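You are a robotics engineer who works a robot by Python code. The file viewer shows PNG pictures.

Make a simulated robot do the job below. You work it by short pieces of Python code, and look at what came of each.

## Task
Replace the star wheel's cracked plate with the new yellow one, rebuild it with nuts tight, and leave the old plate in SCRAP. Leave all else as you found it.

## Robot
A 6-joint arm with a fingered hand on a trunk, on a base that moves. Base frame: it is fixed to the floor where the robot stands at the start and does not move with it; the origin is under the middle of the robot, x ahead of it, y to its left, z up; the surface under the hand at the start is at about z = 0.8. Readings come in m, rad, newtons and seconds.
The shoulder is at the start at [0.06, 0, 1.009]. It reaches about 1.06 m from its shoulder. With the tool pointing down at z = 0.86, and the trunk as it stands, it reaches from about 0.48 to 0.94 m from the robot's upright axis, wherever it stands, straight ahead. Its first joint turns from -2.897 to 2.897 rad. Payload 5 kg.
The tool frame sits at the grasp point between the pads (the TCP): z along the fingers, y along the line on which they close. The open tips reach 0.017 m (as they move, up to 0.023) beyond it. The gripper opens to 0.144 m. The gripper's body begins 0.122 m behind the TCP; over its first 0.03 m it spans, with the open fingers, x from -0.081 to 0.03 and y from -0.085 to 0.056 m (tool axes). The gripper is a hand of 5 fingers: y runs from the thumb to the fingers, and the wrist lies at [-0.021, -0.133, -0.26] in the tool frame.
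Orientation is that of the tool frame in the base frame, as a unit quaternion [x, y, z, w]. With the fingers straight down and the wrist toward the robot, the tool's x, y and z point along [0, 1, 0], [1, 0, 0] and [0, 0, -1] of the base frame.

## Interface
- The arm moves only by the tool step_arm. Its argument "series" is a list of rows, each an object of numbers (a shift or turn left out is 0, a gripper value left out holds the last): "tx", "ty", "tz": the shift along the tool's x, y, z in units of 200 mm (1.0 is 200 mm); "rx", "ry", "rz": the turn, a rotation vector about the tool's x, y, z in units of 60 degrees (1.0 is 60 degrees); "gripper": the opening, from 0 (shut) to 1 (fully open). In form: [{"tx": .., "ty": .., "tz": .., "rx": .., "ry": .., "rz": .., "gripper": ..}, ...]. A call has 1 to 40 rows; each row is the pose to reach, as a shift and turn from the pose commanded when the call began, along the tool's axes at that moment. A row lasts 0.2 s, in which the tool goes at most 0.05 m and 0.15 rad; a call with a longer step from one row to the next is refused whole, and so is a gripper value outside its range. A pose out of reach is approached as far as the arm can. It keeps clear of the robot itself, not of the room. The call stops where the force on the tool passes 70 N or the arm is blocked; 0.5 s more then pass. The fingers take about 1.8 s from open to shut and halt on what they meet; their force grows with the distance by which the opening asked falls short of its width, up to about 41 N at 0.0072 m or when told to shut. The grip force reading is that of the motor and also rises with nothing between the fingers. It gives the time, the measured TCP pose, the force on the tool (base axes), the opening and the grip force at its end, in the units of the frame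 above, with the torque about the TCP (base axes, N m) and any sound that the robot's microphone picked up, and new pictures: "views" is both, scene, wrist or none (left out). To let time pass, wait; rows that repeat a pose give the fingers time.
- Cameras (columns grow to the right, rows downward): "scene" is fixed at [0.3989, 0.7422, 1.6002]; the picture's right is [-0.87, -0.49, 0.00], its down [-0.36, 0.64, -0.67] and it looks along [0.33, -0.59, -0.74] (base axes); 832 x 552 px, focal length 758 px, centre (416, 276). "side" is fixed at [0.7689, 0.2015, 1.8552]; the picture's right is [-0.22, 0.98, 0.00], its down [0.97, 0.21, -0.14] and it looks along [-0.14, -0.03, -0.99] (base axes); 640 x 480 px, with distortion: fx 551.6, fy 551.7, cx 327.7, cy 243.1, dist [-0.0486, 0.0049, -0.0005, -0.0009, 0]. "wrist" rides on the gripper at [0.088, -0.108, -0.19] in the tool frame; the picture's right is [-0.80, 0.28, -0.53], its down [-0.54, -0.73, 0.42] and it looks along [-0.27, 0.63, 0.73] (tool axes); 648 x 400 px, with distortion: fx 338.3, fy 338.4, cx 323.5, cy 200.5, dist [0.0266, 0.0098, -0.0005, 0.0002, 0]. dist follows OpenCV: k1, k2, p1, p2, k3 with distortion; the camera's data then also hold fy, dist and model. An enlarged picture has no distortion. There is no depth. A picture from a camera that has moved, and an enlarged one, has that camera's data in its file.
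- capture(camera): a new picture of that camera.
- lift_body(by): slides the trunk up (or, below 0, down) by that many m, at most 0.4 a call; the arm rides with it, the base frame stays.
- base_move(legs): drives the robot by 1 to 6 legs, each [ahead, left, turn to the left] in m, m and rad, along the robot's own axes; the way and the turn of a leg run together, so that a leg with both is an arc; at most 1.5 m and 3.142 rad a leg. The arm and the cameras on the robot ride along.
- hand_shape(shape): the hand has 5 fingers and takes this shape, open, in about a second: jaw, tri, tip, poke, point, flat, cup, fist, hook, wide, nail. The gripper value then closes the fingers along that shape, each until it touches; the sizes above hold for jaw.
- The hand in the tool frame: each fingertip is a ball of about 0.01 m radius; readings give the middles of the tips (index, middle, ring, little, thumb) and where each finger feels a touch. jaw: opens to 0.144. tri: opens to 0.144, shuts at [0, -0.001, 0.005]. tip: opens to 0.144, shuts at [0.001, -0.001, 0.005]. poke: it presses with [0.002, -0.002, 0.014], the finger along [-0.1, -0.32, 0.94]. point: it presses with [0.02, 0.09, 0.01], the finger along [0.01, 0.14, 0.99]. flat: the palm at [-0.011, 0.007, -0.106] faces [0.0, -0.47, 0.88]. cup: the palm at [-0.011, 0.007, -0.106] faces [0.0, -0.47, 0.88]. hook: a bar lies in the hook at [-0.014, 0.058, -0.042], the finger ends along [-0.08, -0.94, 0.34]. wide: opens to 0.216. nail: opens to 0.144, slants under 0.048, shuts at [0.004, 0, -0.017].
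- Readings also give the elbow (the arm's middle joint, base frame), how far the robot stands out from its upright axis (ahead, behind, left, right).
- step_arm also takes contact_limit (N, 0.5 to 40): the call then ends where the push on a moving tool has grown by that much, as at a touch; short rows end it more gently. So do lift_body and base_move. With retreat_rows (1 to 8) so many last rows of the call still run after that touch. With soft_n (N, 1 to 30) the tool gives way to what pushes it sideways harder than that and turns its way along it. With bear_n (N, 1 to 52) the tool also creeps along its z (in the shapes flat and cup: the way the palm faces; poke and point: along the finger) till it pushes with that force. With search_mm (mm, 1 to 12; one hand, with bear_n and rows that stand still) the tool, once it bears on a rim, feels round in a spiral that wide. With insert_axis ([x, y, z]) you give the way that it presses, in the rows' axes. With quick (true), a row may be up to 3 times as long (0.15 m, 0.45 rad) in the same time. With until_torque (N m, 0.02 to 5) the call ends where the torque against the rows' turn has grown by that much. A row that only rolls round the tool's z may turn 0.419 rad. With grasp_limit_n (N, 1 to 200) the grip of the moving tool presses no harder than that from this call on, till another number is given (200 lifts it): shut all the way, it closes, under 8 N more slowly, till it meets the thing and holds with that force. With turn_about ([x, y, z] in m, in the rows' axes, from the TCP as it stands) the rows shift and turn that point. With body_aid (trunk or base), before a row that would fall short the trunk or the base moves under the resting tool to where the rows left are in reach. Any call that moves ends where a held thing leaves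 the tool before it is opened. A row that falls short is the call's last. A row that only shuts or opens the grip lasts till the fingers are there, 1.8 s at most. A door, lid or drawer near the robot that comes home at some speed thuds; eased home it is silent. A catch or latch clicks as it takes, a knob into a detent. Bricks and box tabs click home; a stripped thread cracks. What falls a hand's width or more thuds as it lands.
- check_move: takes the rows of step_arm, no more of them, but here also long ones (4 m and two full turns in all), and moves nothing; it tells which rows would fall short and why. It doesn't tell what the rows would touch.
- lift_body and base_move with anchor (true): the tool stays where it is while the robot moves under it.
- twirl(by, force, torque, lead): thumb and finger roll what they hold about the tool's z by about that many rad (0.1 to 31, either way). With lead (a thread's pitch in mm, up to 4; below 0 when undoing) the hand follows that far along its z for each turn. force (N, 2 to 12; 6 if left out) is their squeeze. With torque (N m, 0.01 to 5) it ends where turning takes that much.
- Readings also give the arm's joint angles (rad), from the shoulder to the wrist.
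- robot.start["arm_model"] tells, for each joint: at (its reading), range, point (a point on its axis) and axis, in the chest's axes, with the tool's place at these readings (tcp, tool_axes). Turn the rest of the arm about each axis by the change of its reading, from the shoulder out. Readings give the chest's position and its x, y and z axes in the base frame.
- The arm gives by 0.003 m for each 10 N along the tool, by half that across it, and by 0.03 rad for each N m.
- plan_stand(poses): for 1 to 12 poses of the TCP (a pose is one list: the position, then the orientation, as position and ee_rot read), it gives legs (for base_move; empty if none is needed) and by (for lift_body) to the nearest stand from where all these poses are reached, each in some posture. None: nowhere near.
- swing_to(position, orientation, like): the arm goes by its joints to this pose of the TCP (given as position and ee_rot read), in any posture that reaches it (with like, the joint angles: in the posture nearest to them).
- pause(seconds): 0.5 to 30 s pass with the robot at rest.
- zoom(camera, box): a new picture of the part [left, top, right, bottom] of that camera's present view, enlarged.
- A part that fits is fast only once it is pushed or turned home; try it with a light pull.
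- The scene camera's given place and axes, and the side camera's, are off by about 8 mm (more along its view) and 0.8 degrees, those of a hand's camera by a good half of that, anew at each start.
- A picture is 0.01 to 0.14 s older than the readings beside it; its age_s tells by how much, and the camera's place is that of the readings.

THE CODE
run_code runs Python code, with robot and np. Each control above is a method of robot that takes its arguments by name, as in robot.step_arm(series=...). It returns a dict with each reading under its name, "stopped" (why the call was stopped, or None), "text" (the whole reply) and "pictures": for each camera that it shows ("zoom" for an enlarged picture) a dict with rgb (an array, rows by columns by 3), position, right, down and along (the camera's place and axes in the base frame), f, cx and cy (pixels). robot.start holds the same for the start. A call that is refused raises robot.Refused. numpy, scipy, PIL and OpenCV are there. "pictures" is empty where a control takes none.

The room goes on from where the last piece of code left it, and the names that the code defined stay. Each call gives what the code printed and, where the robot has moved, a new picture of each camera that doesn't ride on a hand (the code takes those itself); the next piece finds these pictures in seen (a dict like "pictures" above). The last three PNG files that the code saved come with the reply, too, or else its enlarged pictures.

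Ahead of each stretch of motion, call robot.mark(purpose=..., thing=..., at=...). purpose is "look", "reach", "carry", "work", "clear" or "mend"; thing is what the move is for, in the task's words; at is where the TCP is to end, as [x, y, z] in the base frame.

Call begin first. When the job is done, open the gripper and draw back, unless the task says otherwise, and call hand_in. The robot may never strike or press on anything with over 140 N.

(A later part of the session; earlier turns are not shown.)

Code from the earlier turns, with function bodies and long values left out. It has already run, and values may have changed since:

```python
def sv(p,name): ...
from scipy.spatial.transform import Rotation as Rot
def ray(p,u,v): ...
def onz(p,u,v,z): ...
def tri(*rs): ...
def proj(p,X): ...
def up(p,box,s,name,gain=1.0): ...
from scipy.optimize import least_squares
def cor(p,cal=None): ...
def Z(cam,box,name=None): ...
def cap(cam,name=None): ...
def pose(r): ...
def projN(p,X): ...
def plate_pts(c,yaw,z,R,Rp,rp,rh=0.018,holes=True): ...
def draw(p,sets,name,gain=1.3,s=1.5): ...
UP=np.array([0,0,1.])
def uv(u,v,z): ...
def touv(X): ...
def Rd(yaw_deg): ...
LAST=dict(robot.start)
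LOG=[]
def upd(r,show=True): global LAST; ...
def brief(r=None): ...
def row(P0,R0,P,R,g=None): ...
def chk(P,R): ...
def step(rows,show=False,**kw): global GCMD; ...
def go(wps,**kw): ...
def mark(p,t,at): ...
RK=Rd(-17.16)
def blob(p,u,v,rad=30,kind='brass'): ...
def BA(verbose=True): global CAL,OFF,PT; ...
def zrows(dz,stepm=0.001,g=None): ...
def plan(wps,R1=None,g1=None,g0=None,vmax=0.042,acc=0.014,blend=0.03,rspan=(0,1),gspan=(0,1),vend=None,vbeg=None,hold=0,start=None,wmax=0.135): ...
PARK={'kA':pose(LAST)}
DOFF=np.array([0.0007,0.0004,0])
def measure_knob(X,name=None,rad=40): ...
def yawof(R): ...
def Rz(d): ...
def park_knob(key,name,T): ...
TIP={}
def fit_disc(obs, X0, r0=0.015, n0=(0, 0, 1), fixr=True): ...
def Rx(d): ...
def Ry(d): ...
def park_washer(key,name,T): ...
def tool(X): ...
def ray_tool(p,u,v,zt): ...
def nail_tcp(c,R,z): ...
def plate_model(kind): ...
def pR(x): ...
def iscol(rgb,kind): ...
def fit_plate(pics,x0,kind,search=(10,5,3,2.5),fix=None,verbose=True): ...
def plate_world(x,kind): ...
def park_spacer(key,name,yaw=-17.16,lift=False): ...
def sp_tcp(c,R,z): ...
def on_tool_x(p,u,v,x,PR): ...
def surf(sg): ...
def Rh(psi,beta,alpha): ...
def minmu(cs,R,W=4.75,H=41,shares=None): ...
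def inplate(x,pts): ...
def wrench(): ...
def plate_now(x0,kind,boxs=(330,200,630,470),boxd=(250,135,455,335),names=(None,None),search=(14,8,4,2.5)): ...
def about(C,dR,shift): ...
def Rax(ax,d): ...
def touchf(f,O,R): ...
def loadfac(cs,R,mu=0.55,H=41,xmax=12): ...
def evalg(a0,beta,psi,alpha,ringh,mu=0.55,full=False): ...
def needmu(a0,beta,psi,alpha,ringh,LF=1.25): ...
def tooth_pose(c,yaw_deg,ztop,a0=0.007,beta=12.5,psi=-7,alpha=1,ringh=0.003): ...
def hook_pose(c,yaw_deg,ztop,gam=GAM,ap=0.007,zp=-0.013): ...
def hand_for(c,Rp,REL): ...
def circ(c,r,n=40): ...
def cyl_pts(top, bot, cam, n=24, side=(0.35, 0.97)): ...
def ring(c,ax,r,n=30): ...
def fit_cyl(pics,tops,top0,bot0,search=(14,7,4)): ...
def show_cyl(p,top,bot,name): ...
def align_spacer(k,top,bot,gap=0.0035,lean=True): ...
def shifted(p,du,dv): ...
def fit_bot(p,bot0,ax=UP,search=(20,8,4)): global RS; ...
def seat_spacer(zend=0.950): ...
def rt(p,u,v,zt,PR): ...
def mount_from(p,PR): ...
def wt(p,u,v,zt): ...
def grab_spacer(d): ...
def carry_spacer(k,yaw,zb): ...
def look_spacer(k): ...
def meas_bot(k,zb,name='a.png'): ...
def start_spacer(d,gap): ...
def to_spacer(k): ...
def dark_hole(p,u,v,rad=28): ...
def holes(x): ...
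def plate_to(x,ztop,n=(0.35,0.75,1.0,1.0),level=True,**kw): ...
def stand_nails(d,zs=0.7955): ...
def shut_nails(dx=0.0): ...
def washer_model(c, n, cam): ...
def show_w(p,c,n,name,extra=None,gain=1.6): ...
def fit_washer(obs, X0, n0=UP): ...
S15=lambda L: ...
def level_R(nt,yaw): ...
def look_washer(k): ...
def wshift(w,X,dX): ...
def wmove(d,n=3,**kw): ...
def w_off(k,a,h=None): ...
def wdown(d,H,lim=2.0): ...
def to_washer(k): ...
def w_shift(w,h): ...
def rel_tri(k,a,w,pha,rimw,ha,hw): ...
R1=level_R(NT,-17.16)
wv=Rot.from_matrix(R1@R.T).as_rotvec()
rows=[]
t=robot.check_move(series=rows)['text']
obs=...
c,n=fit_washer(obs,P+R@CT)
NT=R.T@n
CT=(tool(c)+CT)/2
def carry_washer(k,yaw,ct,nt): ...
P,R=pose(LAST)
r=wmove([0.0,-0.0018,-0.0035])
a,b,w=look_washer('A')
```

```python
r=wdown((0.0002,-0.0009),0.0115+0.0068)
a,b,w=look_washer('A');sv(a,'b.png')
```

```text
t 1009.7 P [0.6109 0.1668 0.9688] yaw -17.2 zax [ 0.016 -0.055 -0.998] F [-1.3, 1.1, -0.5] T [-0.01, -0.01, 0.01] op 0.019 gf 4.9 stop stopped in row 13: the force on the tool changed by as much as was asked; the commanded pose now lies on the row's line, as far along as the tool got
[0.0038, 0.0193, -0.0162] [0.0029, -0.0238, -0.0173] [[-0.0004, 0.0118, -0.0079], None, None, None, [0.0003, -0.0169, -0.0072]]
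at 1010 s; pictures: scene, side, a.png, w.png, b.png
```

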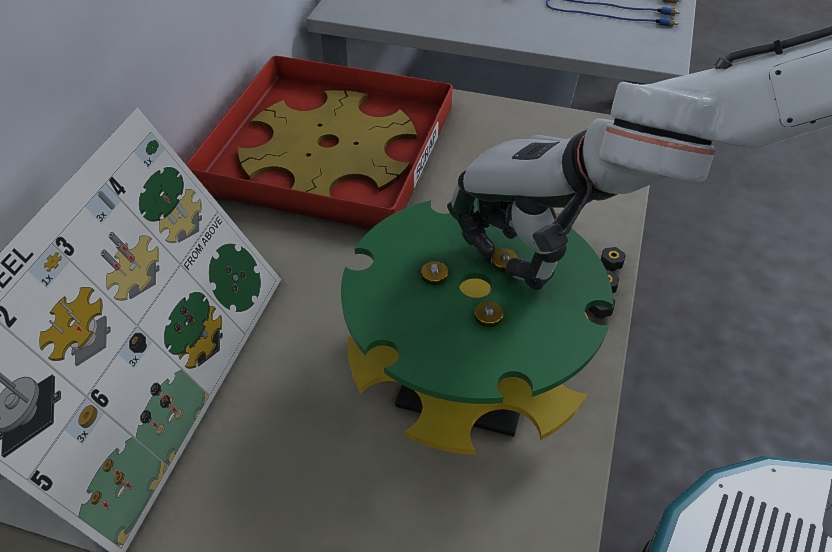

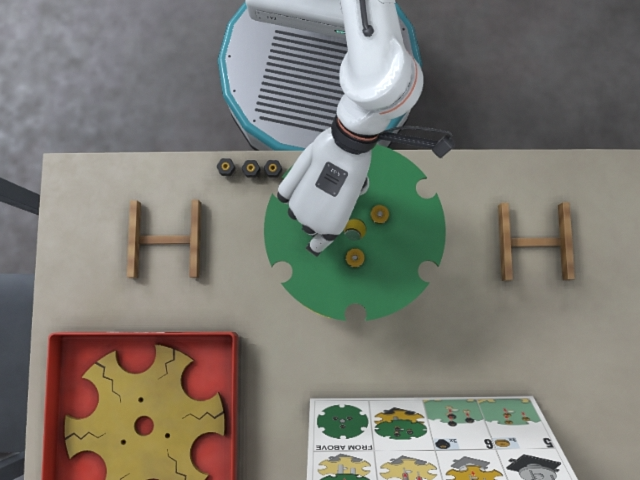

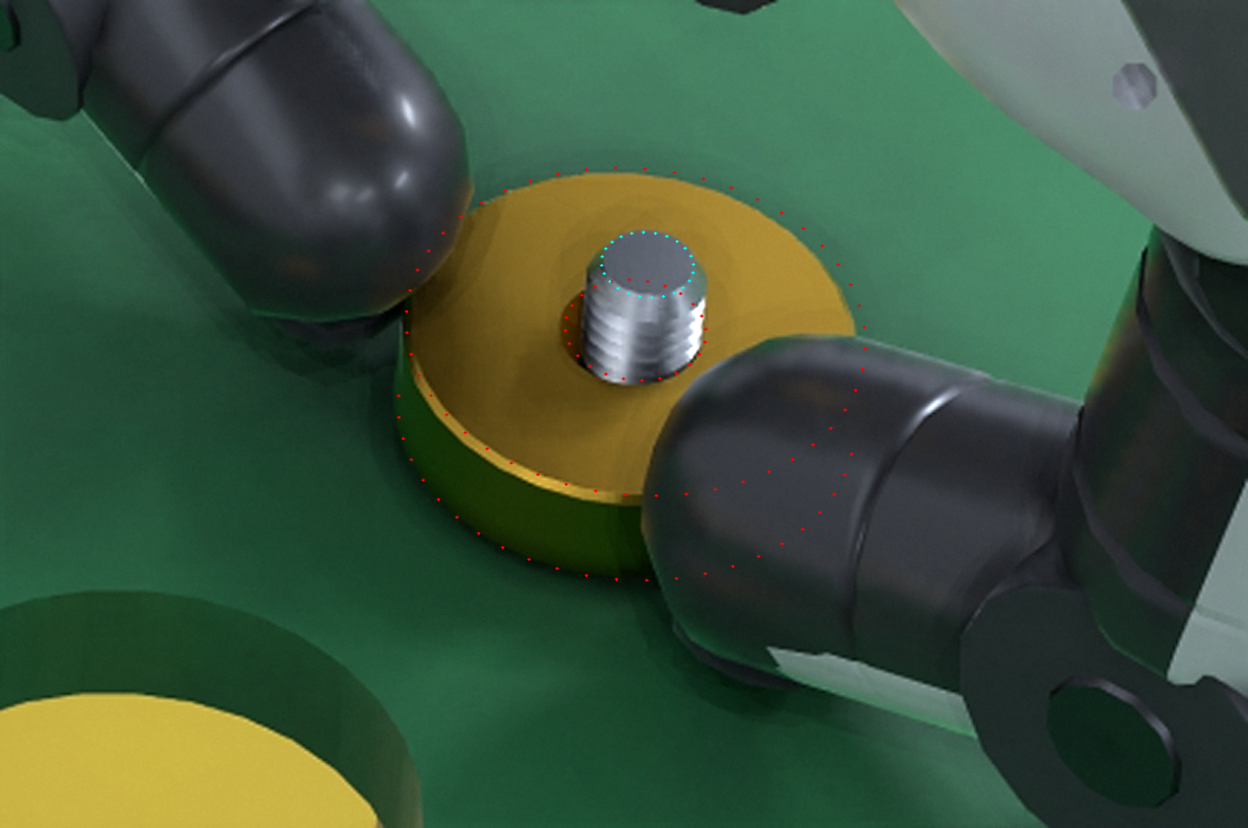

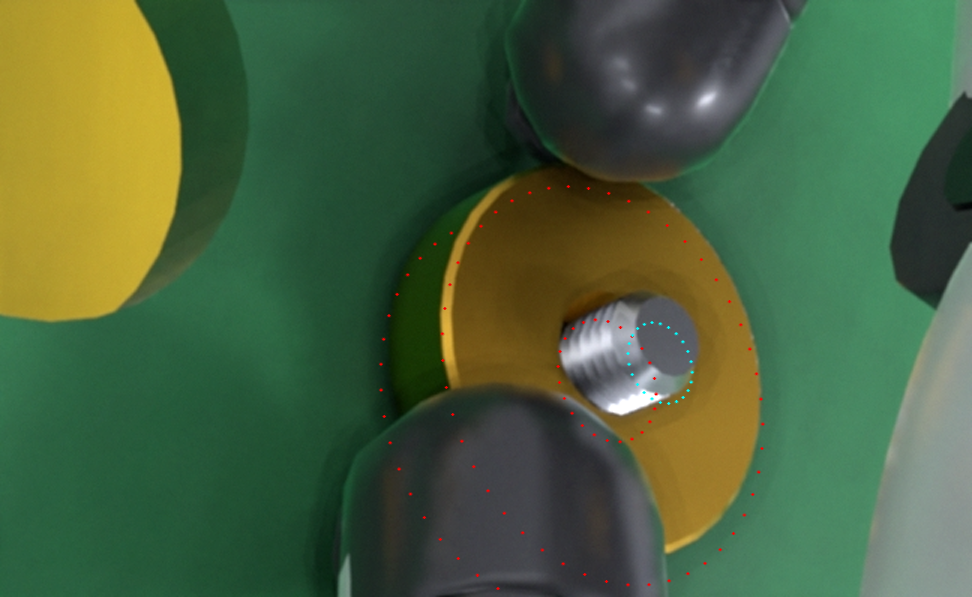

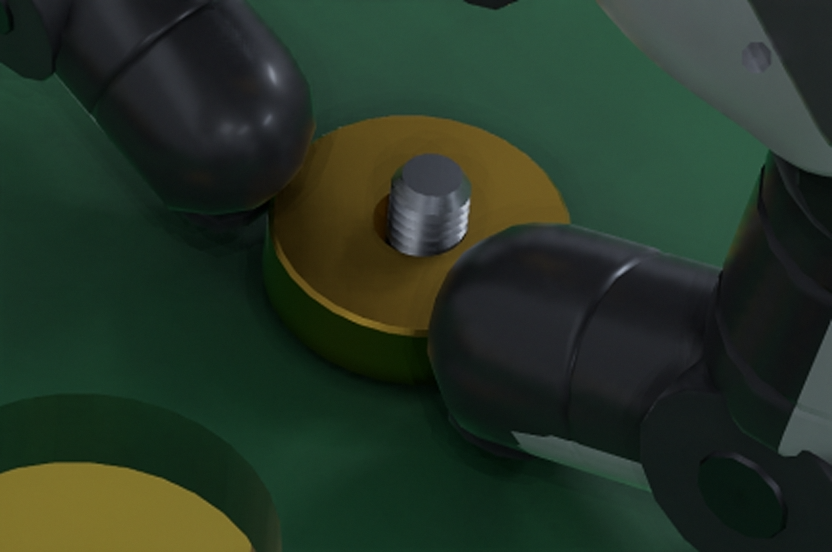

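```python
for L in LOG:
    if L['clock']<560 and L.get('shape')=='tip':
        P_,R_=pose(L);extra=[l for l in L['text'].split('\n') if any(s in l for s in ('roll','twirl','stroke','stopped','sound','short'))]
        print(L['clock'],P_.round(4),'yaw %.0f'%yawof(R_),R_[:2,2].round(3),L['opening'],L['grip_force'],np.round(L['fingertips'][0],3),np.round(L['fingertips'][4],3),extra)
b=Z('side',(205,140,295,200),'b.png');a=Z('scene',(565,235,655,325),'a.png')
```

```text
0.9 [ 0.4737 -0.214   1.0204] yaw -0 [-0.001 -0.004] 0.1399 0.0 [0.001 0.075 0.006] [ 0.    -0.083  0.003] []
4.1 [0.6051 0.1647 1.0321] yaw -17 [0.001 0.006] 0.058 0.1 [-0.     0.038  0.004] [-0.    -0.04   0.003] []
6.0 [0.607  0.1628 1.001 ] yaw -17 [ 0.005 -0.004] 0.0491 0.0 [0.    0.034 0.006] [ 0.001 -0.035  0.004] []
7.5 [0.6073 0.1627 1.0006] yaw -17 [ 0.005 -0.006] 0.033 8.0 [-0.001  0.026  0.006] [ 0.    -0.027  0.004] []
52.0 [0.6095 0.1633 1.0024] yaw -17 [-0.003 -0.017] 0.0464 0.1 [0.    0.033 0.005] [ 0.001 -0.033  0.004] ['fingers rolled: -6.283', 'strokes: 4']
118.6 [0.6063 0.1645 1.006 ] yaw 113 [ 0.015 -0.001] 0.039 0.1 [0.001 0.03  0.006] [-0.    -0.031  0.004] ['fingers rolled: -11.694', 'strokes: 5']
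175.8 [0.6062 0.1634 1.0153] yaw 113 [0.018 0.012] 0.0263 8.2 [0.001 0.023 0.006] [ 0.    -0.024  0.004] ['fingers rolled: -9.425', 'strokes: 4', 'stopped: it has come off its thread and is still held']
181.1 [ 0.527  -0.0618  0.8287] yaw -17 [0.006 0.005] 0.0259 8.1 [0.001 0.023 0.006] [-0.001 -0.024  0.004] []
183.1 [ 0.5283 -0.0614  0.8258] yaw -17 [0.006 0.005] 0.0278 8.5 [0.001 0.023 0.005] [ 0.001 -0.024  0.004] ["stopped in row 8: the force on the tool changed by as much as was asked; the commanded pose now lies on the row's line, as far along as the tool got"]
184.8 [ 0.5281 -0.0615  0.8254] yaw -17 [0.006 0.005] 0.0479 0.0 [0.001 0.034 0.006] [-0.001 -0.035  0.004] []
188.6 [0.589  0.2461 1.0165] yaw -17 [-0.006 -0.002] 0.0479 0.0 [0.001 0.034 0.006] [-0.001 -0.035  0.004] []
189.6 [0.5875 0.2434 1.0002] yaw -17 [ 0.002 -0.003] 0.0479 0.0 [0.001 0.034 0.006] [-0.001 -0.035  0.004] []
256.2 [0.5887 0.2447 1.0048] yaw 113 [0.025 0.007] 0.0406 0.1 [0.    0.03  0.006] [-0.001 -0.032  0.005] ['fingers rolled: -11.694', 'strokes: 5']
334.9 [0.5903 0.2462 1.0074] yaw 113 [0.024 0.021] 0.0381 0.1 [0.    0.03  0.007] [ 0.    -0.032  0.005] ['fingers rolled: -12.566', 'strokes: 5']
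356.8 [0.5893 0.2443 1.0146] yaw 113 [0.024 0.021] 0.0246 8.5 [0.001 0.023 0.005] [ 0.    -0.025  0.004] ['fingers rolled: -3.142', 'strokes: 2', 'stopped: it has come off its thread and is still held']
362.1 [ 0.5219 -0.0112  0.8316] yaw -17 [-0.001 -0.028] 0.0235 8.4 [0.001 0.023 0.005] [-0.    -0.024  0.004] []
364.3 [ 0.5214 -0.0116  0.8265] yaw -17 [-0.001 -0.028] 0.0235 7.9 [0.001 0.022 0.006] [-0.    -0.024  0.004] ["stopped in row 8: the force on the tool changed by as much as was asked; the commanded pose now lies on the row's line, as far along as the tool got"]
366.6 [ 0.5219 -0.0123  0.8259] yaw -17 [-0.001 -0.028] 0.0479 0.1 [-0.     0.034  0.006] [-0.001 -0.036  0.006] []
370.9 [0.666  0.2197 1.0183] yaw -17 [0.007 0.   ] 0.0472 0.0 [-0.     0.034  0.006] [ 0.    -0.035  0.005] []
372.0 [0.6675 0.2193 0.9997] yaw -17 [-0.002 -0.004] 0.0472 0.1 [-0.     0.034  0.006] [ 0.    -0.035  0.005] []
373.5 [0.6659 0.2194 0.9993] yaw -17 [-0.001 -0.006] 0.0315 24.4 [-0.     0.026  0.005] [ 0.    -0.024  0.004] []
374.2 [0.666  0.2194 0.9994] yaw -15 [-0.004 -0.008] 0.0315 25.0 [-0.     0.026  0.005] [ 0.    -0.024  0.004] []
375.1 [0.666  0.2195 0.9994] yaw -13 [-0.002 -0.001] 0.0315 25.0 [-0.     0.026  0.005] [ 0.    -0.024  0.004] []
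375.6 [0.666  0.2194 0.9994] yaw -10 [-0.004 -0.008] 0.0316 24.9 [-0.     0.026  0.005] [ 0.    -0.024  0.004] []
376.2 [0.6661 0.2192 0.9994] yaw -8 [0.002 0.001] 0.0316 25.0 [-0.     0.026  0.005] [ 0.    -0.024  0.004] []
376.7 [0.6661 0.2192 0.9994] yaw -6 [-0.002 -0.004] 0.0316 25.2 [-0.     0.026  0.005] [ 0.    -0.024  0.004] []
377.3 [0.6662 0.2192 0.9995] yaw -4 [-0.004 -0.004] 0.0316 25.7 [-0.     0.026  0.005] [ 0.001 -0.025  0.004] []
377.8 [0.6662 0.2195 0.9995] yaw -2 [-0.006 -0.006] 0.0315 25.3 [-0.     0.026  0.005] [-0.001 -0.024  0.004] []
443.5 [0.6661 0.2206 1.0047] yaw 109 [ 0.006 -0.001] 0.0434 0.0 [-0.001  0.031  0.006] [-0.    -0.032  0.004] ['fingers rolled: -11.345', 'strokes: 5']
521.7 [0.6683 0.2207 1.006 ] yaw 109 [0.025 0.008] 0.0349 0.0 [0.    0.028 0.006] [ 0.    -0.029  0.004] ['fingers rolled: -12.566', 'strokes: 5']
543.0 [0.6683 0.2207 1.013 ] yaw 109 [0.027 0.008] 0.0278 7.8 [0.    0.023 0.006] [ 0.    -0.025  0.004] ['fingers rolled: -3.142', 'strokes: 2', 'stopped: it has come off its thread and is still held']
548.1 [0.5119 0.0325 0.8328] yaw -17 [-0.006 -0.022] 0.025 24.9 [0.    0.023 0.006] [-0.    -0.023  0.005] []
550.5 [0.513  0.0312 0.8247] yaw -17 [-0.007 -0.025] 0.025 25.4 [0.    0.023 0.006] [-0.    -0.023  0.005] ["stopped in row 9: the force on the tool changed by as much as was asked; the commanded pose now lies on the row's line, as far along as the tool got"]
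552.8 [0.5124 0.0321 0.8239] yaw -17 [-0.007 -0.025] 0.0463 0.0 [0.    0.034 0.006] [-0.001 -0.035  0.004] []
555.8 [0.6078 0.1621 1.0018] yaw -17 [-0.003 -0.002] 0.0434 0.1 [0.    0.032 0.006] [-0.    -0.034  0.004] []
556.7 [0.6085 0.1631 0.9901] yaw -18 [0.005 0.004] 0.0434 0.0 [0.    0.032 0.006] [-0.    -0.034  0.004] []
558.2 [0.6082 0.1629 0.9883] yaw -18 [0.005 0.004] 0.0429 0.0 [0.    0.032 0.006] [-0.    -0.034  0.004] ["stopped in row 5: the force on the tool changed by as much as was asked; the commanded pose now lies on the row's line, as far along as the tool got"]
558.9 [0.6067 0.1614 0.9953] yaw -18 [0.005 0.004] 0.0468 0.0 [-0.     0.032  0.005] [-0.    -0.034  0.004] []
at 1010 s; pictures: b.png, a.png
```

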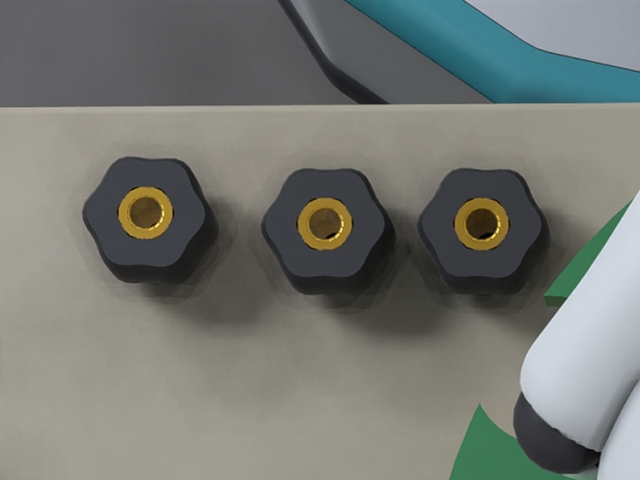

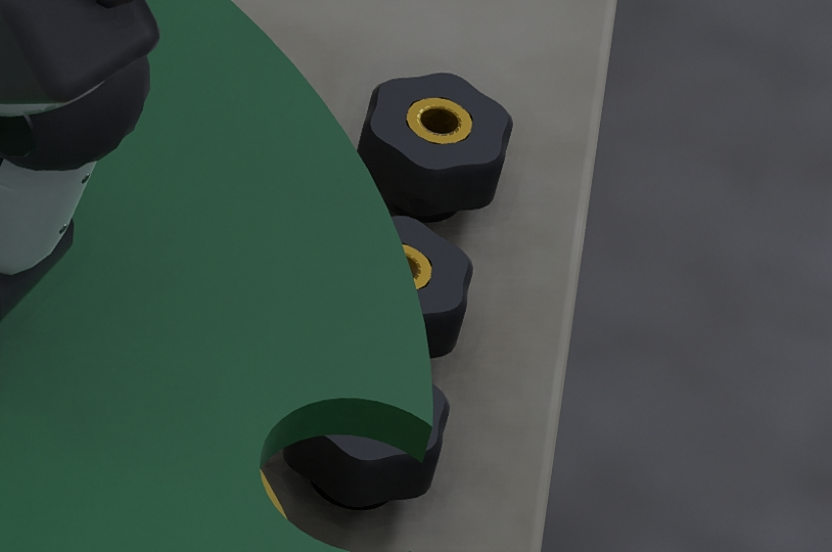

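```python
KN={}
for k,p0 in zip('ABC',[(146,213),(325,223),(482,223.5)]):
    c_,e_=blob(b,*p0,rad=42);KN[k]=onz(cor(b),*c_,0.8283);print(k,c_.round(1),e_,KN[k].round(4),PARK['k'+k][0])
ca,ea=blob(a,440,120,rad=50);print(tri(ray(cor(a),*ca),ray(cor(b),146,213)))
P,R=pose(LAST)
mark('clear','washer',np.r_[P[:2],1.01])
step([{'gripper':0.042/0.144}],grasp_limit_n=15)
P,R=pose(LAST)
T=np.r_[KN['C'][:2]+DOFF[:2],0.825]
mark('reach','knob nut',T)
rows=plan([np.r_[P[:2],1.02],np.r_[T[:2],1.02],np.r_[T[:2],0.865]],R1=RK,vmax=0.04,blend=[0.022,0.035],rspan=(0.15,0.6),vbeg=(0.012,0.01),vend=(0.02,0.012))
print(robot.check_move(series=rows)['text'])
r=step(rows)
r=upd(robot.hand_shape(shape='tip'),False);GCMD=1.0;brief();print(r['text'].split('joint angles')[1][:60])
w=Z('wrist',(220,180,420,350),'w.png');a=Z('scene',(410,235,530,335),'a.png')
```

```text
A [145.1 212.5] [51.3 53.2] [ 0.5267 -0.0609  0.8283] [ 0.5283 -0.0614  0.8258]
B [324.4 223.4] [51.3 52.9] [ 0.5193 -0.0122  0.8283] [ 0.5214 -0.0116  0.8265]
C [481.2 223.6] [51.5 53. ] [0.5102 0.0298 0.8283] [0.513  0.0312 0.8247]
(array([ 0.52632284, -0.06105279,  0.82716482]), [np.float64(0.0002570380997374493), np.float64(0.0002570380997373812)])
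t 1011.4 P [0.6113 0.1667 0.9689] yaw -17.2 zax [ 0.016 -0.055 -0.998] F [-1.0, -0.9, -0.7] T [0.01, -0.01, 0.01] op 0.0416 gf 0.0 stop None
every row is in reach
fingertips at the last pose, as now bent (base frame): [[0.542, 0.021, 0.88], [0.501, 0.018, 0.931], [0.492, -0.002, 0.944], [0.485, -0.018, 0.952], [0.481, 0.04, 0.882]]
t 1014.6 P [0.5104 0.0286 0.8657] yaw -16.7 zax [-0.    -0.003 -1.   ] F [-0.9, 0.3, 0.3] T [-0.01, -0.03, 0.01] op 0.0416 gf 0.1 stop None
t 1015.5 P [0.5105 0.0287 0.8659] yaw -16.7 zax [-0.    -0.003 -1.   ] F [0.3, 0.0, 0.1] T [0.04, -0.02, 0.05] op 0.1348 gf 0.2 stop None
: [-0.147, -0.155, 0.0, 2.438, -0.915, 0.422, 1.025]
elbow:
at 1017 s; pictures: scene, side, w.png, a.png
```

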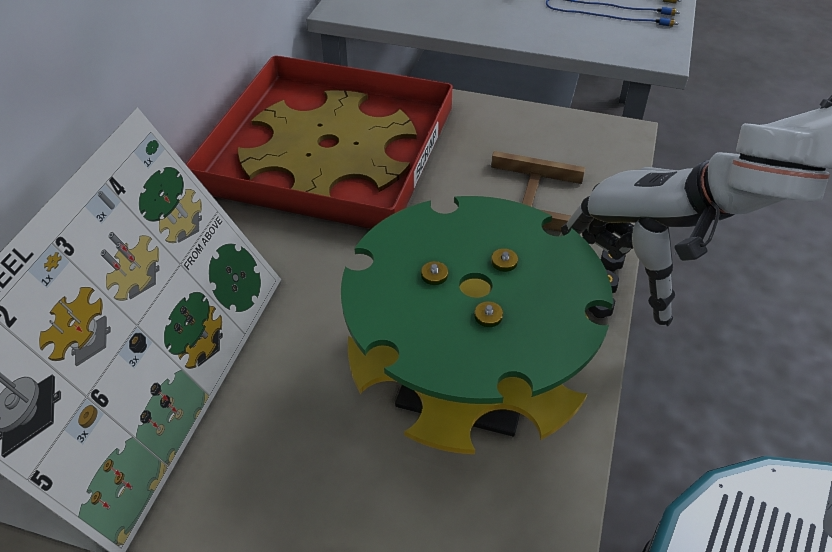

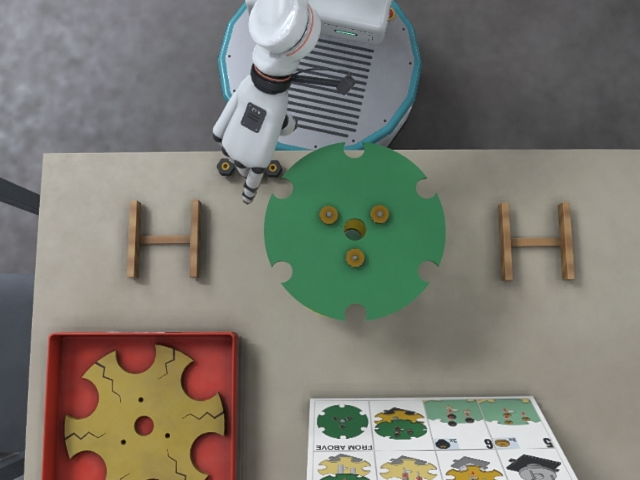

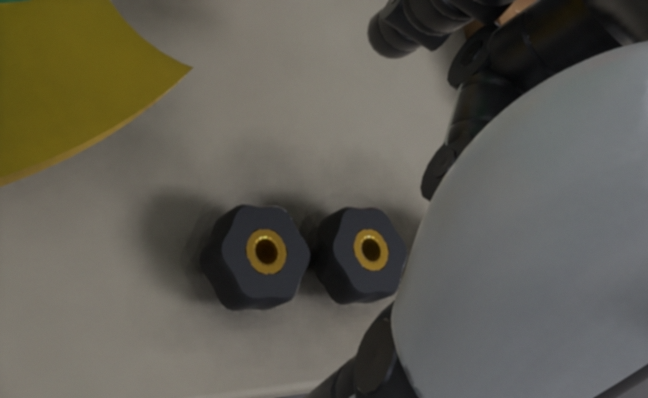

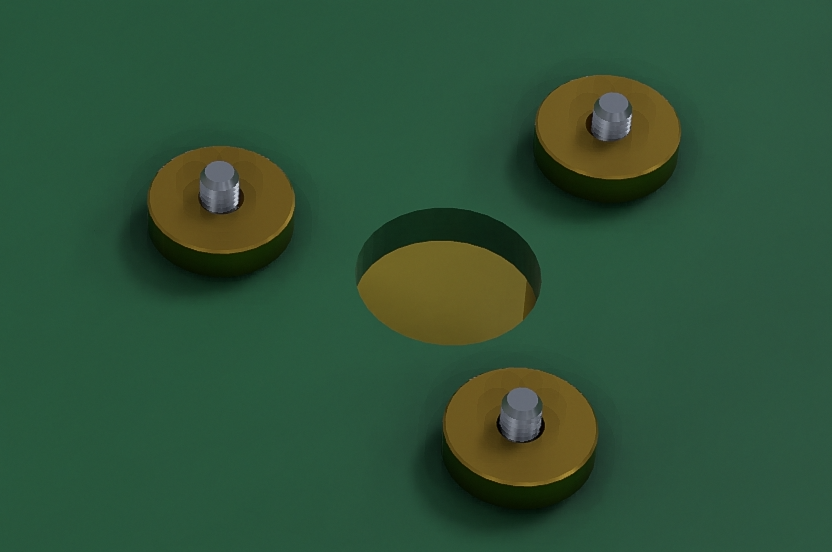

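```python
KB=np.array([-0.0005,0.002,0])
def knob_in_tool(k,name='w.png'):
    P,R=pose(LAST);w=Z('wrist',(220,180,420,350),name)
    c_,e_=blob(w,*proj(cor(w),KN[k]),rad=40);t=wt(w,*c_,P[2]-0.8262)-KB
    t2=tool(KN[k]+np.r_[DOFF[:2],0]);print(c_.round(1),e_,'cam',t.round(4),'reading',t2);return (2*t+t2)/3
t=knob_in_tool('C')
P,R=pose(LAST);T=P+R@np.array([t[0],t[1],0]);T[2]=0.8235
mark('reach','knob nut',T)
r=go([np.r_[T[:2],0.848],T],R1=RK,g1=0.33,vmax=0.005,acc=0.003,blend=0.005,gspan=(0,0.6),rspan=(0,0.4),hold=1)
t=knob_in_tool('C');print(r['fingertips'])
```

```text
[265.9 251.2] [38.1 44.9] cam [ 0.0018 -0.0018  0.0397] reading [ 0.0016 -0.0001  0.0376]
t 1022.2 P [0.5097 0.0311 0.8227] yaw -17.4 zax [ 0.006  0.002 -1.   ] F [-0.4, -0.4, 0.1] T [0.0, -0.01, 0.02] op 0.0485 gf 0.0 stop None
[343.9 215.8] [39.6 50.7] cam [-0.0009 -0.0004 -0.0035] reading [-0.0005  0.0014 -0.0056]
[[0.0011, 0.0329, 0.0056], [-0.0125, -0.0052, -0.067], [-0.0347, -0.0103, -0.0772], [-0.0506, -0.0108, -0.0864], [0.0004, -0.0364, 0.0042]]
at 1022 s; pictures: scene, side, w.png
```

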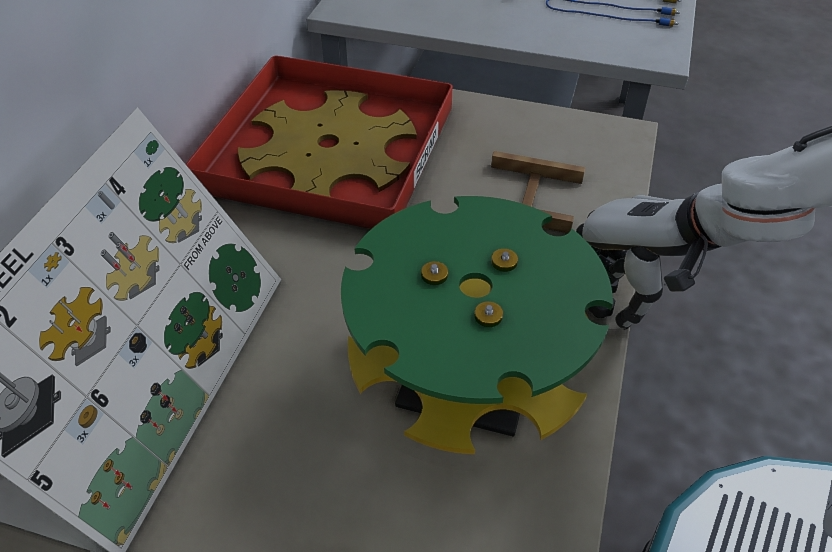

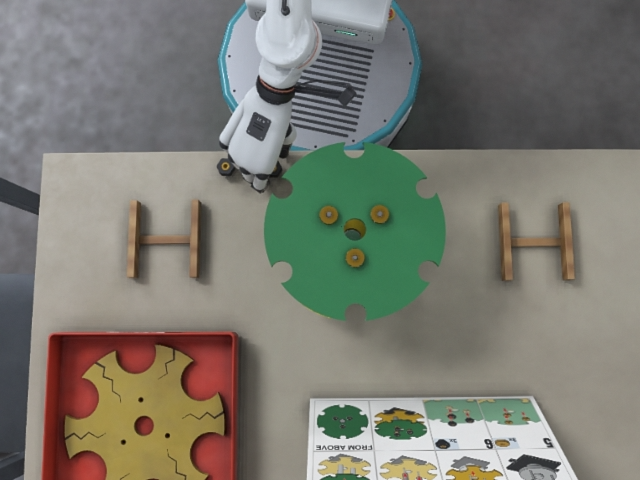

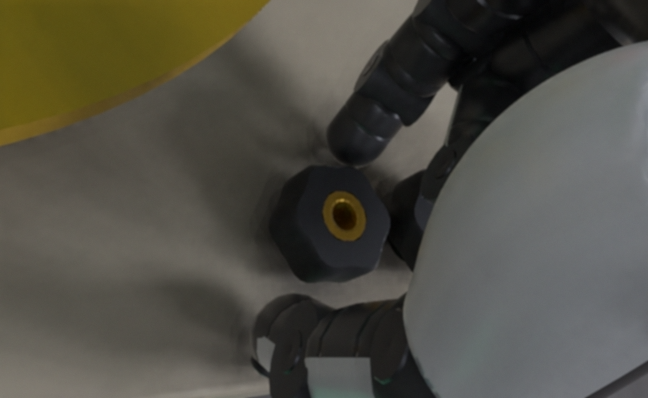

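```python
for L in LOG:
    if 371<L['clock']<379 or L['clock']<120: print(L['clock'],'yaw %.1f'%yawof(pose(L)[1]),L['ft_force'],L['wrist_torque'],L['grip_force'])
print([L['text'] for L in LOG if 50<L['clock']<53][0])
mark('reach','knob nut',pose(LAST)[0])
r=step([{'gripper':0.0}]*3,grasp_limit_n=12);print(r['fingertips'][0],r['fingertips'][4],r.get('touch'))
t=knob_in_tool('C')
```

```text
0.9 yaw -0.2 [-0.5, -0.3, 0.4] [-0.02, 0.01, 0.03] 0.0
4.1 yaw -16.8 [0.1, -0.7, 0.3] [0.04, -0.07, -0.06] 0.1
6.0 yaw -17.2 [-0.5, -0.5, 0.6] [-0.01, 0.03, -0.01] 0.0
7.5 yaw -17.2 [0.5, 0.0, -0.4] [-0.02, 0.01, 0.01] 8.0
52.0 yaw -17.0 [0.2, -0.3, -1.0] [0.01, -0.01, 0.0] 0.1
118.6 yaw 112.8 [-0.1, -0.7, -0.3] [0.01, 0.0, 0.0] 0.1
372.0 yaw -17.2 [0.7, 0.3, 0.0] [-0.01, -0.02, 0.01] 0.1
373.5 yaw -17.1 [-1.2, -0.6, -0.4] [-0.05, -0.03, 0.06] 24.4
374.2 yaw -14.9 [0.0, -2.8, -0.4] [0.0, -0.04, -0.04] 25.0
375.1 yaw -12.7 [0.4, -3.6, 0.7] [-0.07, -0.07, -0.04] 25.0
375.6 yaw -10.3 [-0.9, -3.7, -0.9] [-0.04, 0.0, 0.0] 24.9
376.2 yaw -8.2 [-0.4, -1.4, 0.3] [0.0, -0.03, -0.04] 25.0
376.7 yaw -5.6 [0.0, -2.7, 0.3] [-0.03, -0.06, -0.06] 25.2
377.3 yaw -3.6 [-1.1, -3.2, 0.5] [-0.01, -0.01, -0.05] 25.7
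377.8 yaw -1.6 [-1.5, -1.8, -0.4] [0.03, -0.04, 0.0] 25.3
clock: 52.0
position: [0.6095, 0.1633, 1.0024]
ee_rot: [0.804, 0.595, -0.006, 0.006]
ft_force: [0.2, -0.3, -1.0]
mean force: [0.52, 0.48, -0.26]
wrist_torque: [0.01, -0.01, 0.0]
opening: 0.0464
grip_force: 0.1
shape: tip
fingertips: [[0.0001, 0.0332, 0.0054], [-0.0119, -0.006, -0.0679], [-0.0356, -0.0099, -0.0774], [-0.0519, -0.0109, -0.088], [0.0008, -0.033, 0.0037]]
joint angles: [-0.421, 0.04, 0.0, 1.864, -0.845, 0.955, 0.778]
elbow: [0.1088, 0.0229, 1.3616]
trunk travel left (down, up): [-0.418, 0.172]
robot x, y, heading: [-0.0038, 0.0039, 0.002]
stands out: [0.679, 0.319, 0.319, 0.319]
chest position: [0.001, 0.0009, 1.0086]
chest axes: [[1.0, 0.0, -0.0008], [0.0, 1.0, -0.0008], [0.0008, 0.0008, 1.0]]
fingers rolled: -6.283
strokes: 4
t 1024.1 P [0.5096 0.031  0.8227] yaw -17.4 zax [ 0.006  0.002 -1.   ] F [0.6, -0.3, -0.3] T [0.0, 0.02, 0.0] op 0.0278 gf 11.5 stop None
[0.0006, 0.0218, 0.0051] [0.0, -0.0252, 0.0036] [[0.0007, 0.0135, 0.005], None, None, None, [0.0003, -0.0172, 0.0048]]
[340.7 222.4] [40.1 51. ] cam [-0.0005 -0.0028 -0.0035] reading [-0.0004  0.0015 -0.0056]
at 1024 s; pictures: scene, side, w.png
```

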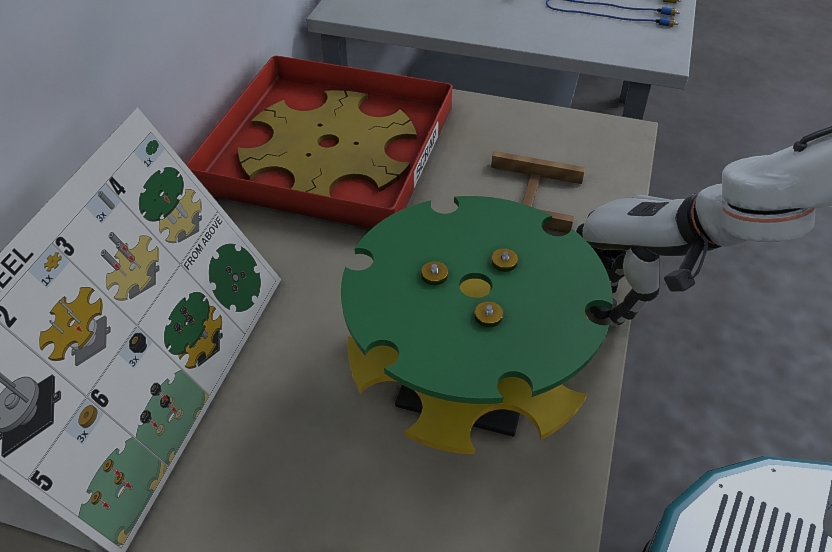

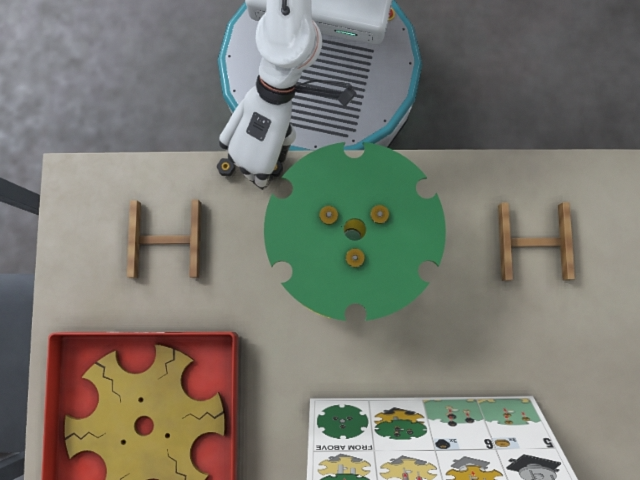

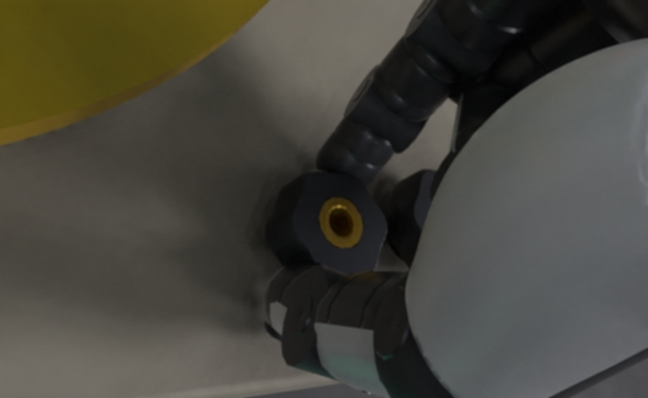

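```python
def carry_knob(k,yaw,ct,ztr=1.045):
    P,R=pose(LAST);R1=Rd(yaw);global KZ
    KZ=P[2]-0.802
    T=np.r_[TIP[k][:2]+DOFF[:2],0]-R1@np.r_[ct[:2],0];T[2]=0.9865+KZ+0.008
    mark('carry','knob nut',np.r_[T[:2],T[2]-0.01])
    L1=ztr-P[2];L2=np.linalg.norm(T[:2]-P[:2]);L=L1+L2+(ztr-T[2])
    rows=plan([np.r_[P[:2],ztr],np.r_[T[:2],ztr],T],R1=R1,vmax=0.04,acc=0.011,blend=[0.04,0.025],rspan=((L1-0.035)/L,0.9),vbeg=(0.01,0.008),vend=(0.012,0.006),hold=1)
    t=robot.check_move(series=rows)['text'];print(len(rows),t[:150])
    assert t.startswith('every')
    return step(rows)
KT=np.array([0.0,-0.0018,-0.0035])
r=carry_knob('C',42.84,KT);print(r['fingertips'][0],r['fingertips'][4],r.get('touch'));print(r['text'].split('joint angles')[1][:200])
def look_knob(k):
    P,R=pose(LAST);c=P+R@np.array([KT[0],KT[1],KZ-0.025])+np.array([-DOFF[0],-DOFF[1],0.0013])
    s=proj(cor(cap('scene')),c-UP*0.016);a=Z('scene',(s[0]-45,s[1]-32,s[0]+45,s[1]+28))
    w=Z('wrist',(255,225,395,312))
    st=np.vstack([circ(TIP[k],0.003,24),circ(np.r_[TIP[k][:2],0.9798],0.015,48)])
    m=np.vstack([circ(c,0.0072,24),circ(c-UP*0.025,0.01,32)])
    draw(a,[m,st],'a.png',2.0);draw(w,[m,st],'w.png',2.0)
    print('by hand',((c-TIP[k])*1000).round(1))
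    return a,w,c
a,w,c=look_knob('C')
```

```text
21 every row is in reach
fingertips at the last pose, as now bent (base frame): [[0.686, 0.236, 1.009], [0.675, 0.208, 1.089], [0.687, 0.187, 1.1], [0.69
t 1028.6 P [0.6709 0.2203 1.015 ] yaw 42.9 zax [-0.004  0.002 -1.   ] F [-0.5, 1.2, -0.8] T [0.01, -0.02, -0.02] op 0.0282 gf 11.2 stop None
[0.0006, 0.0218, 0.0051] [0.0, -0.0252, 0.0036] [[0.0014, 0.015, 0.0048], None, None, None, [-0.0003, -0.0168, 0.0041]]
: [-0.211, 0.269, 0.0, 1.553, 0.201, 0.93, -1.014]
elbow: [0.1868, 0.0279, 1.3401]
joints allow a turn about the tool's z of: [2.443, -1.396]
trunk travel left (down, up): [-0.418, 0.172]
robot x, y, 
by hand [ 2.1 -0.1 33.4]
at 1029 s; pictures: scene, side, a.png, w.png
```

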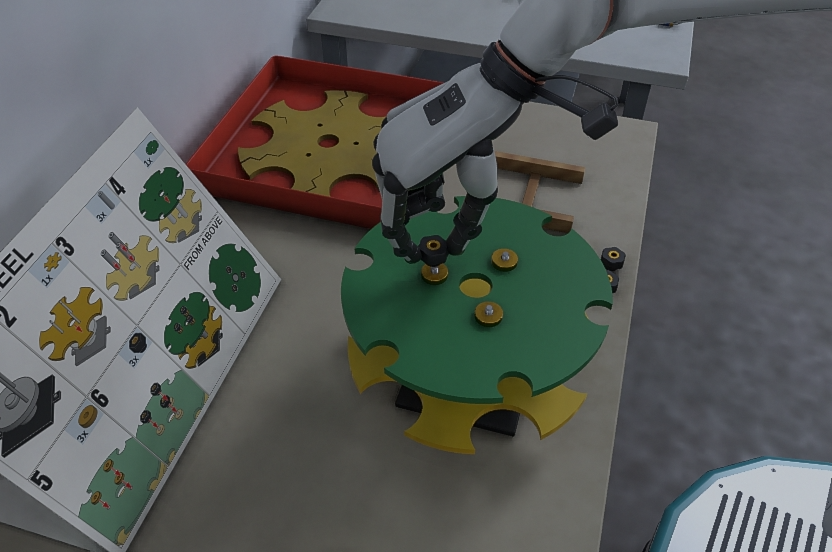

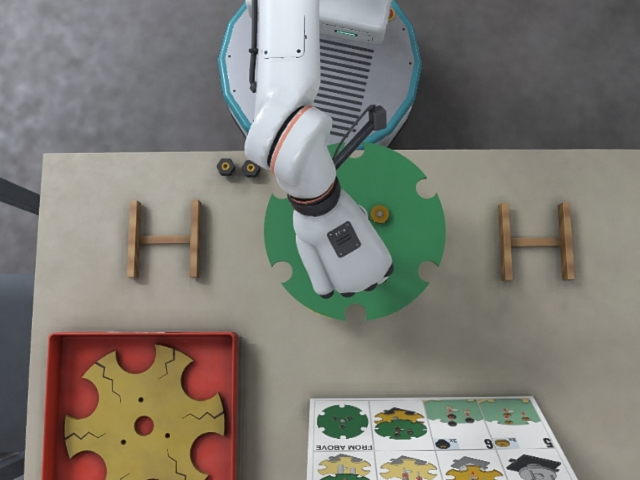

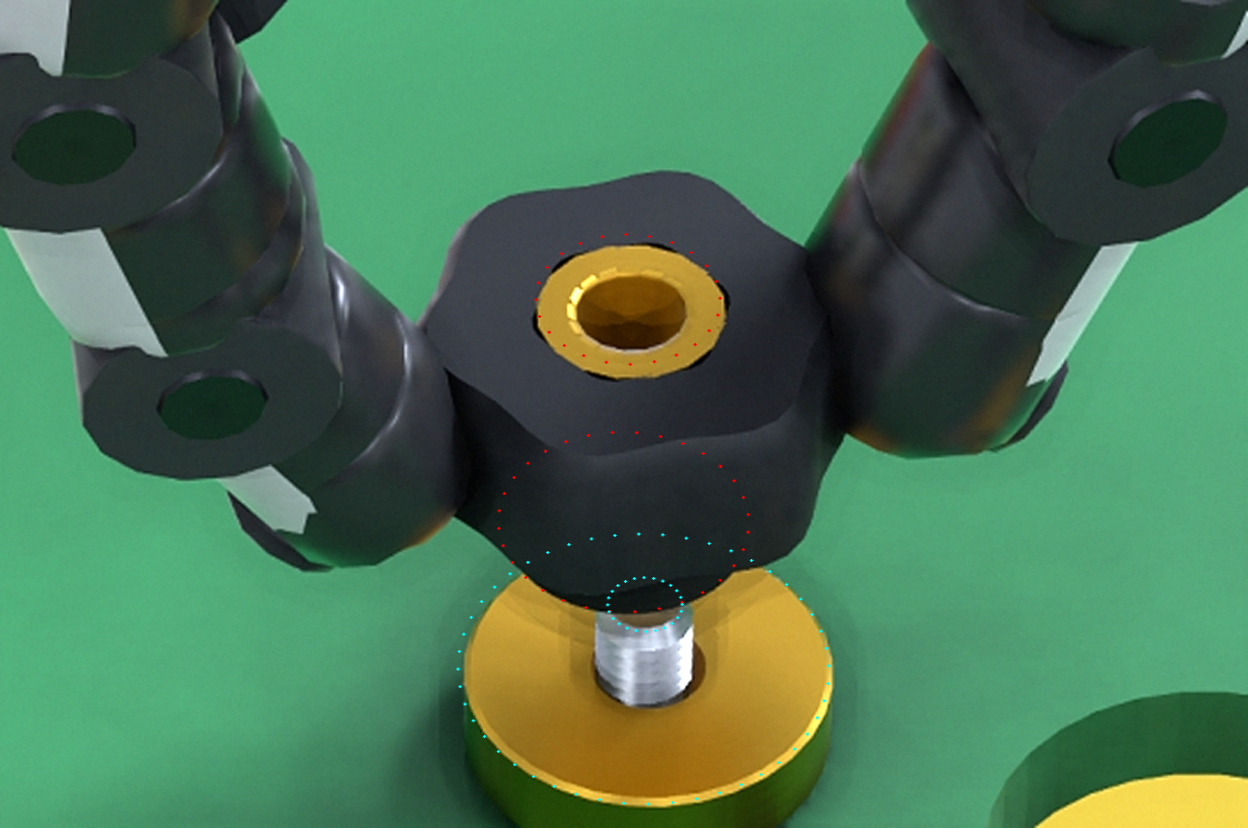

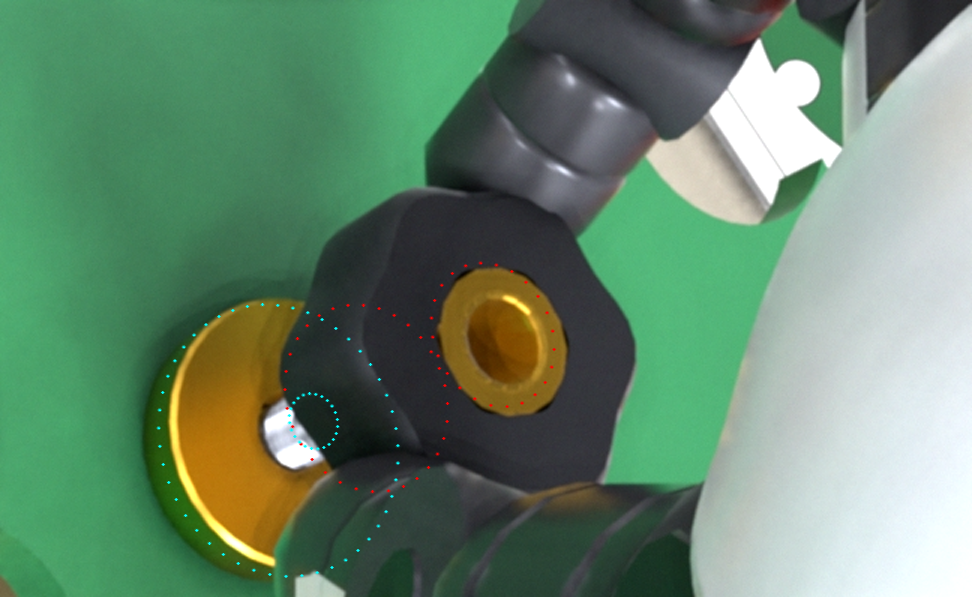

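```python
def rel_tri2(k,a,w,rima,rimw,ha,hw,z=0.9798,rad=0.0146):
    qa,q=cor(a),cor(w)
    ph=least_squares(lambda x:[np.linalg.norm(onz(qa,u,v,z)[:2]-x[:2])-x[2] for u,v in S15(rima)],np.r_[TIP[k][:2],rad],x_scale=.001).x;rad=ph[2];ph=np.r_[ph[:2],z]
    def f(s): return np.array([np.linalg.norm(onz(q,u-s[0],v-s[1],z)-ph)-rad for u,v in S15(rimw)])*1000
    s=least_squares(f,[5.,-5.]).x
    X,e=tri(ray(qa,*S15(ha)),ray(q,*(S15(hw)-s)))
    print('washer',((ph-TIP[k])*1000).round(1),'r %.4f'%rad,'shift',s.round(1),'res',f(s).round(2),'tri',((X-TIP[k])*1000).round(1),np.round(e,4));return X
X=rel_tri2('C',a,w,[(466,675),(490,742),(560,790),(650,804),(740,788),(805,740),(830,675),(800,605),(495,603)],[(172,420),(180,372),(202,335),(240,309),(275,302),(182,480),(211,529),(255,561)],(632,312),(503,341))
for dz in (0.031,0.032,0.033,0.034): print(((onz(cor(a),*S15((632,312)),TIP['C'][2]+dz)-TIP['C'])*1000).round(1))
```

```text
washer [-0.6  0.4 -7.4] r 0.0147 shift [10.1 -1.6] res [-0.18 -0.02  0.08  0.08  0.12 -0.06  0.14  0.19] tri [ 2.2 -0.7 31.6] [0.0002 0.0002]
[ 2.3 -1.1 31. ]
[ 1.8 -0.2 32. ]
[ 1.3  0.7 33. ]
[ 0.9  1.6 34. ]
at 1029 s; pictures: none, as the robot has not moved
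```

```python
def set_knob(d,gap):
    P,R=pose(LAST);d=np.array([d[0],d[1],0.0])
    mark('carry','knob nut',P+d-UP*(gap+0.0025))
    zs=[0.0015,0.0035]+list(np.arange(0.005,gap+0.0065,0.0012))
    r=step([row(P,R,P+d*min(1,(i+1)/1.5)-UP*z,R) for i,z in enumerate(zs)],contact_limit=3);print('went down',round(P[2]-r['position'][2],4),r.get('touch'));return r
r=set_knob((-0.0019,0.0003),0.007)
a,w,c=look_knob('C')
def ring_off(k,a,c):
    c_,e_=blob(a,*proj(cor(a),c),rad=80);print('ring px',(c_*1.5).round(0),e_)
    for dz in (0.021,0.022,0.023,0.025): print(((onz(cor(a),*c_,TIP[k][2]+dz)-TIP[k])*1000).round(1),end=' ')
    print()
ring_off('C',a,c)
```

```text
t 1030.9 P [0.6697 0.2215 1.0046] yaw 42.9 zax [-0.002  0.001 -1.   ] F [-1.4, -0.2, 1.0] T [-0.01, 0.04, 0.02] op 0.0281 gf 12.3 stop stopped in row 9: the force on the tool changed by as much as was asked; the commanded pose now lies on the row's line, as far along as the tool got
went down 0.0104 [[0.0013, 0.0145, 0.0047], None, None, None, [0.0001, -0.0169, 0.0045]]
by hand [ 0.9  1.1 23. ]
ring px [643. 303.] [ 87.7 123.9]
[ 0.6 -1.  21. ] [ 0.2 -0.1 22. ] [-0.3  0.7 23. ] [-1.2  2.5 25. ]
at 1031 s; pictures: scene, side, a.png, w.png
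```

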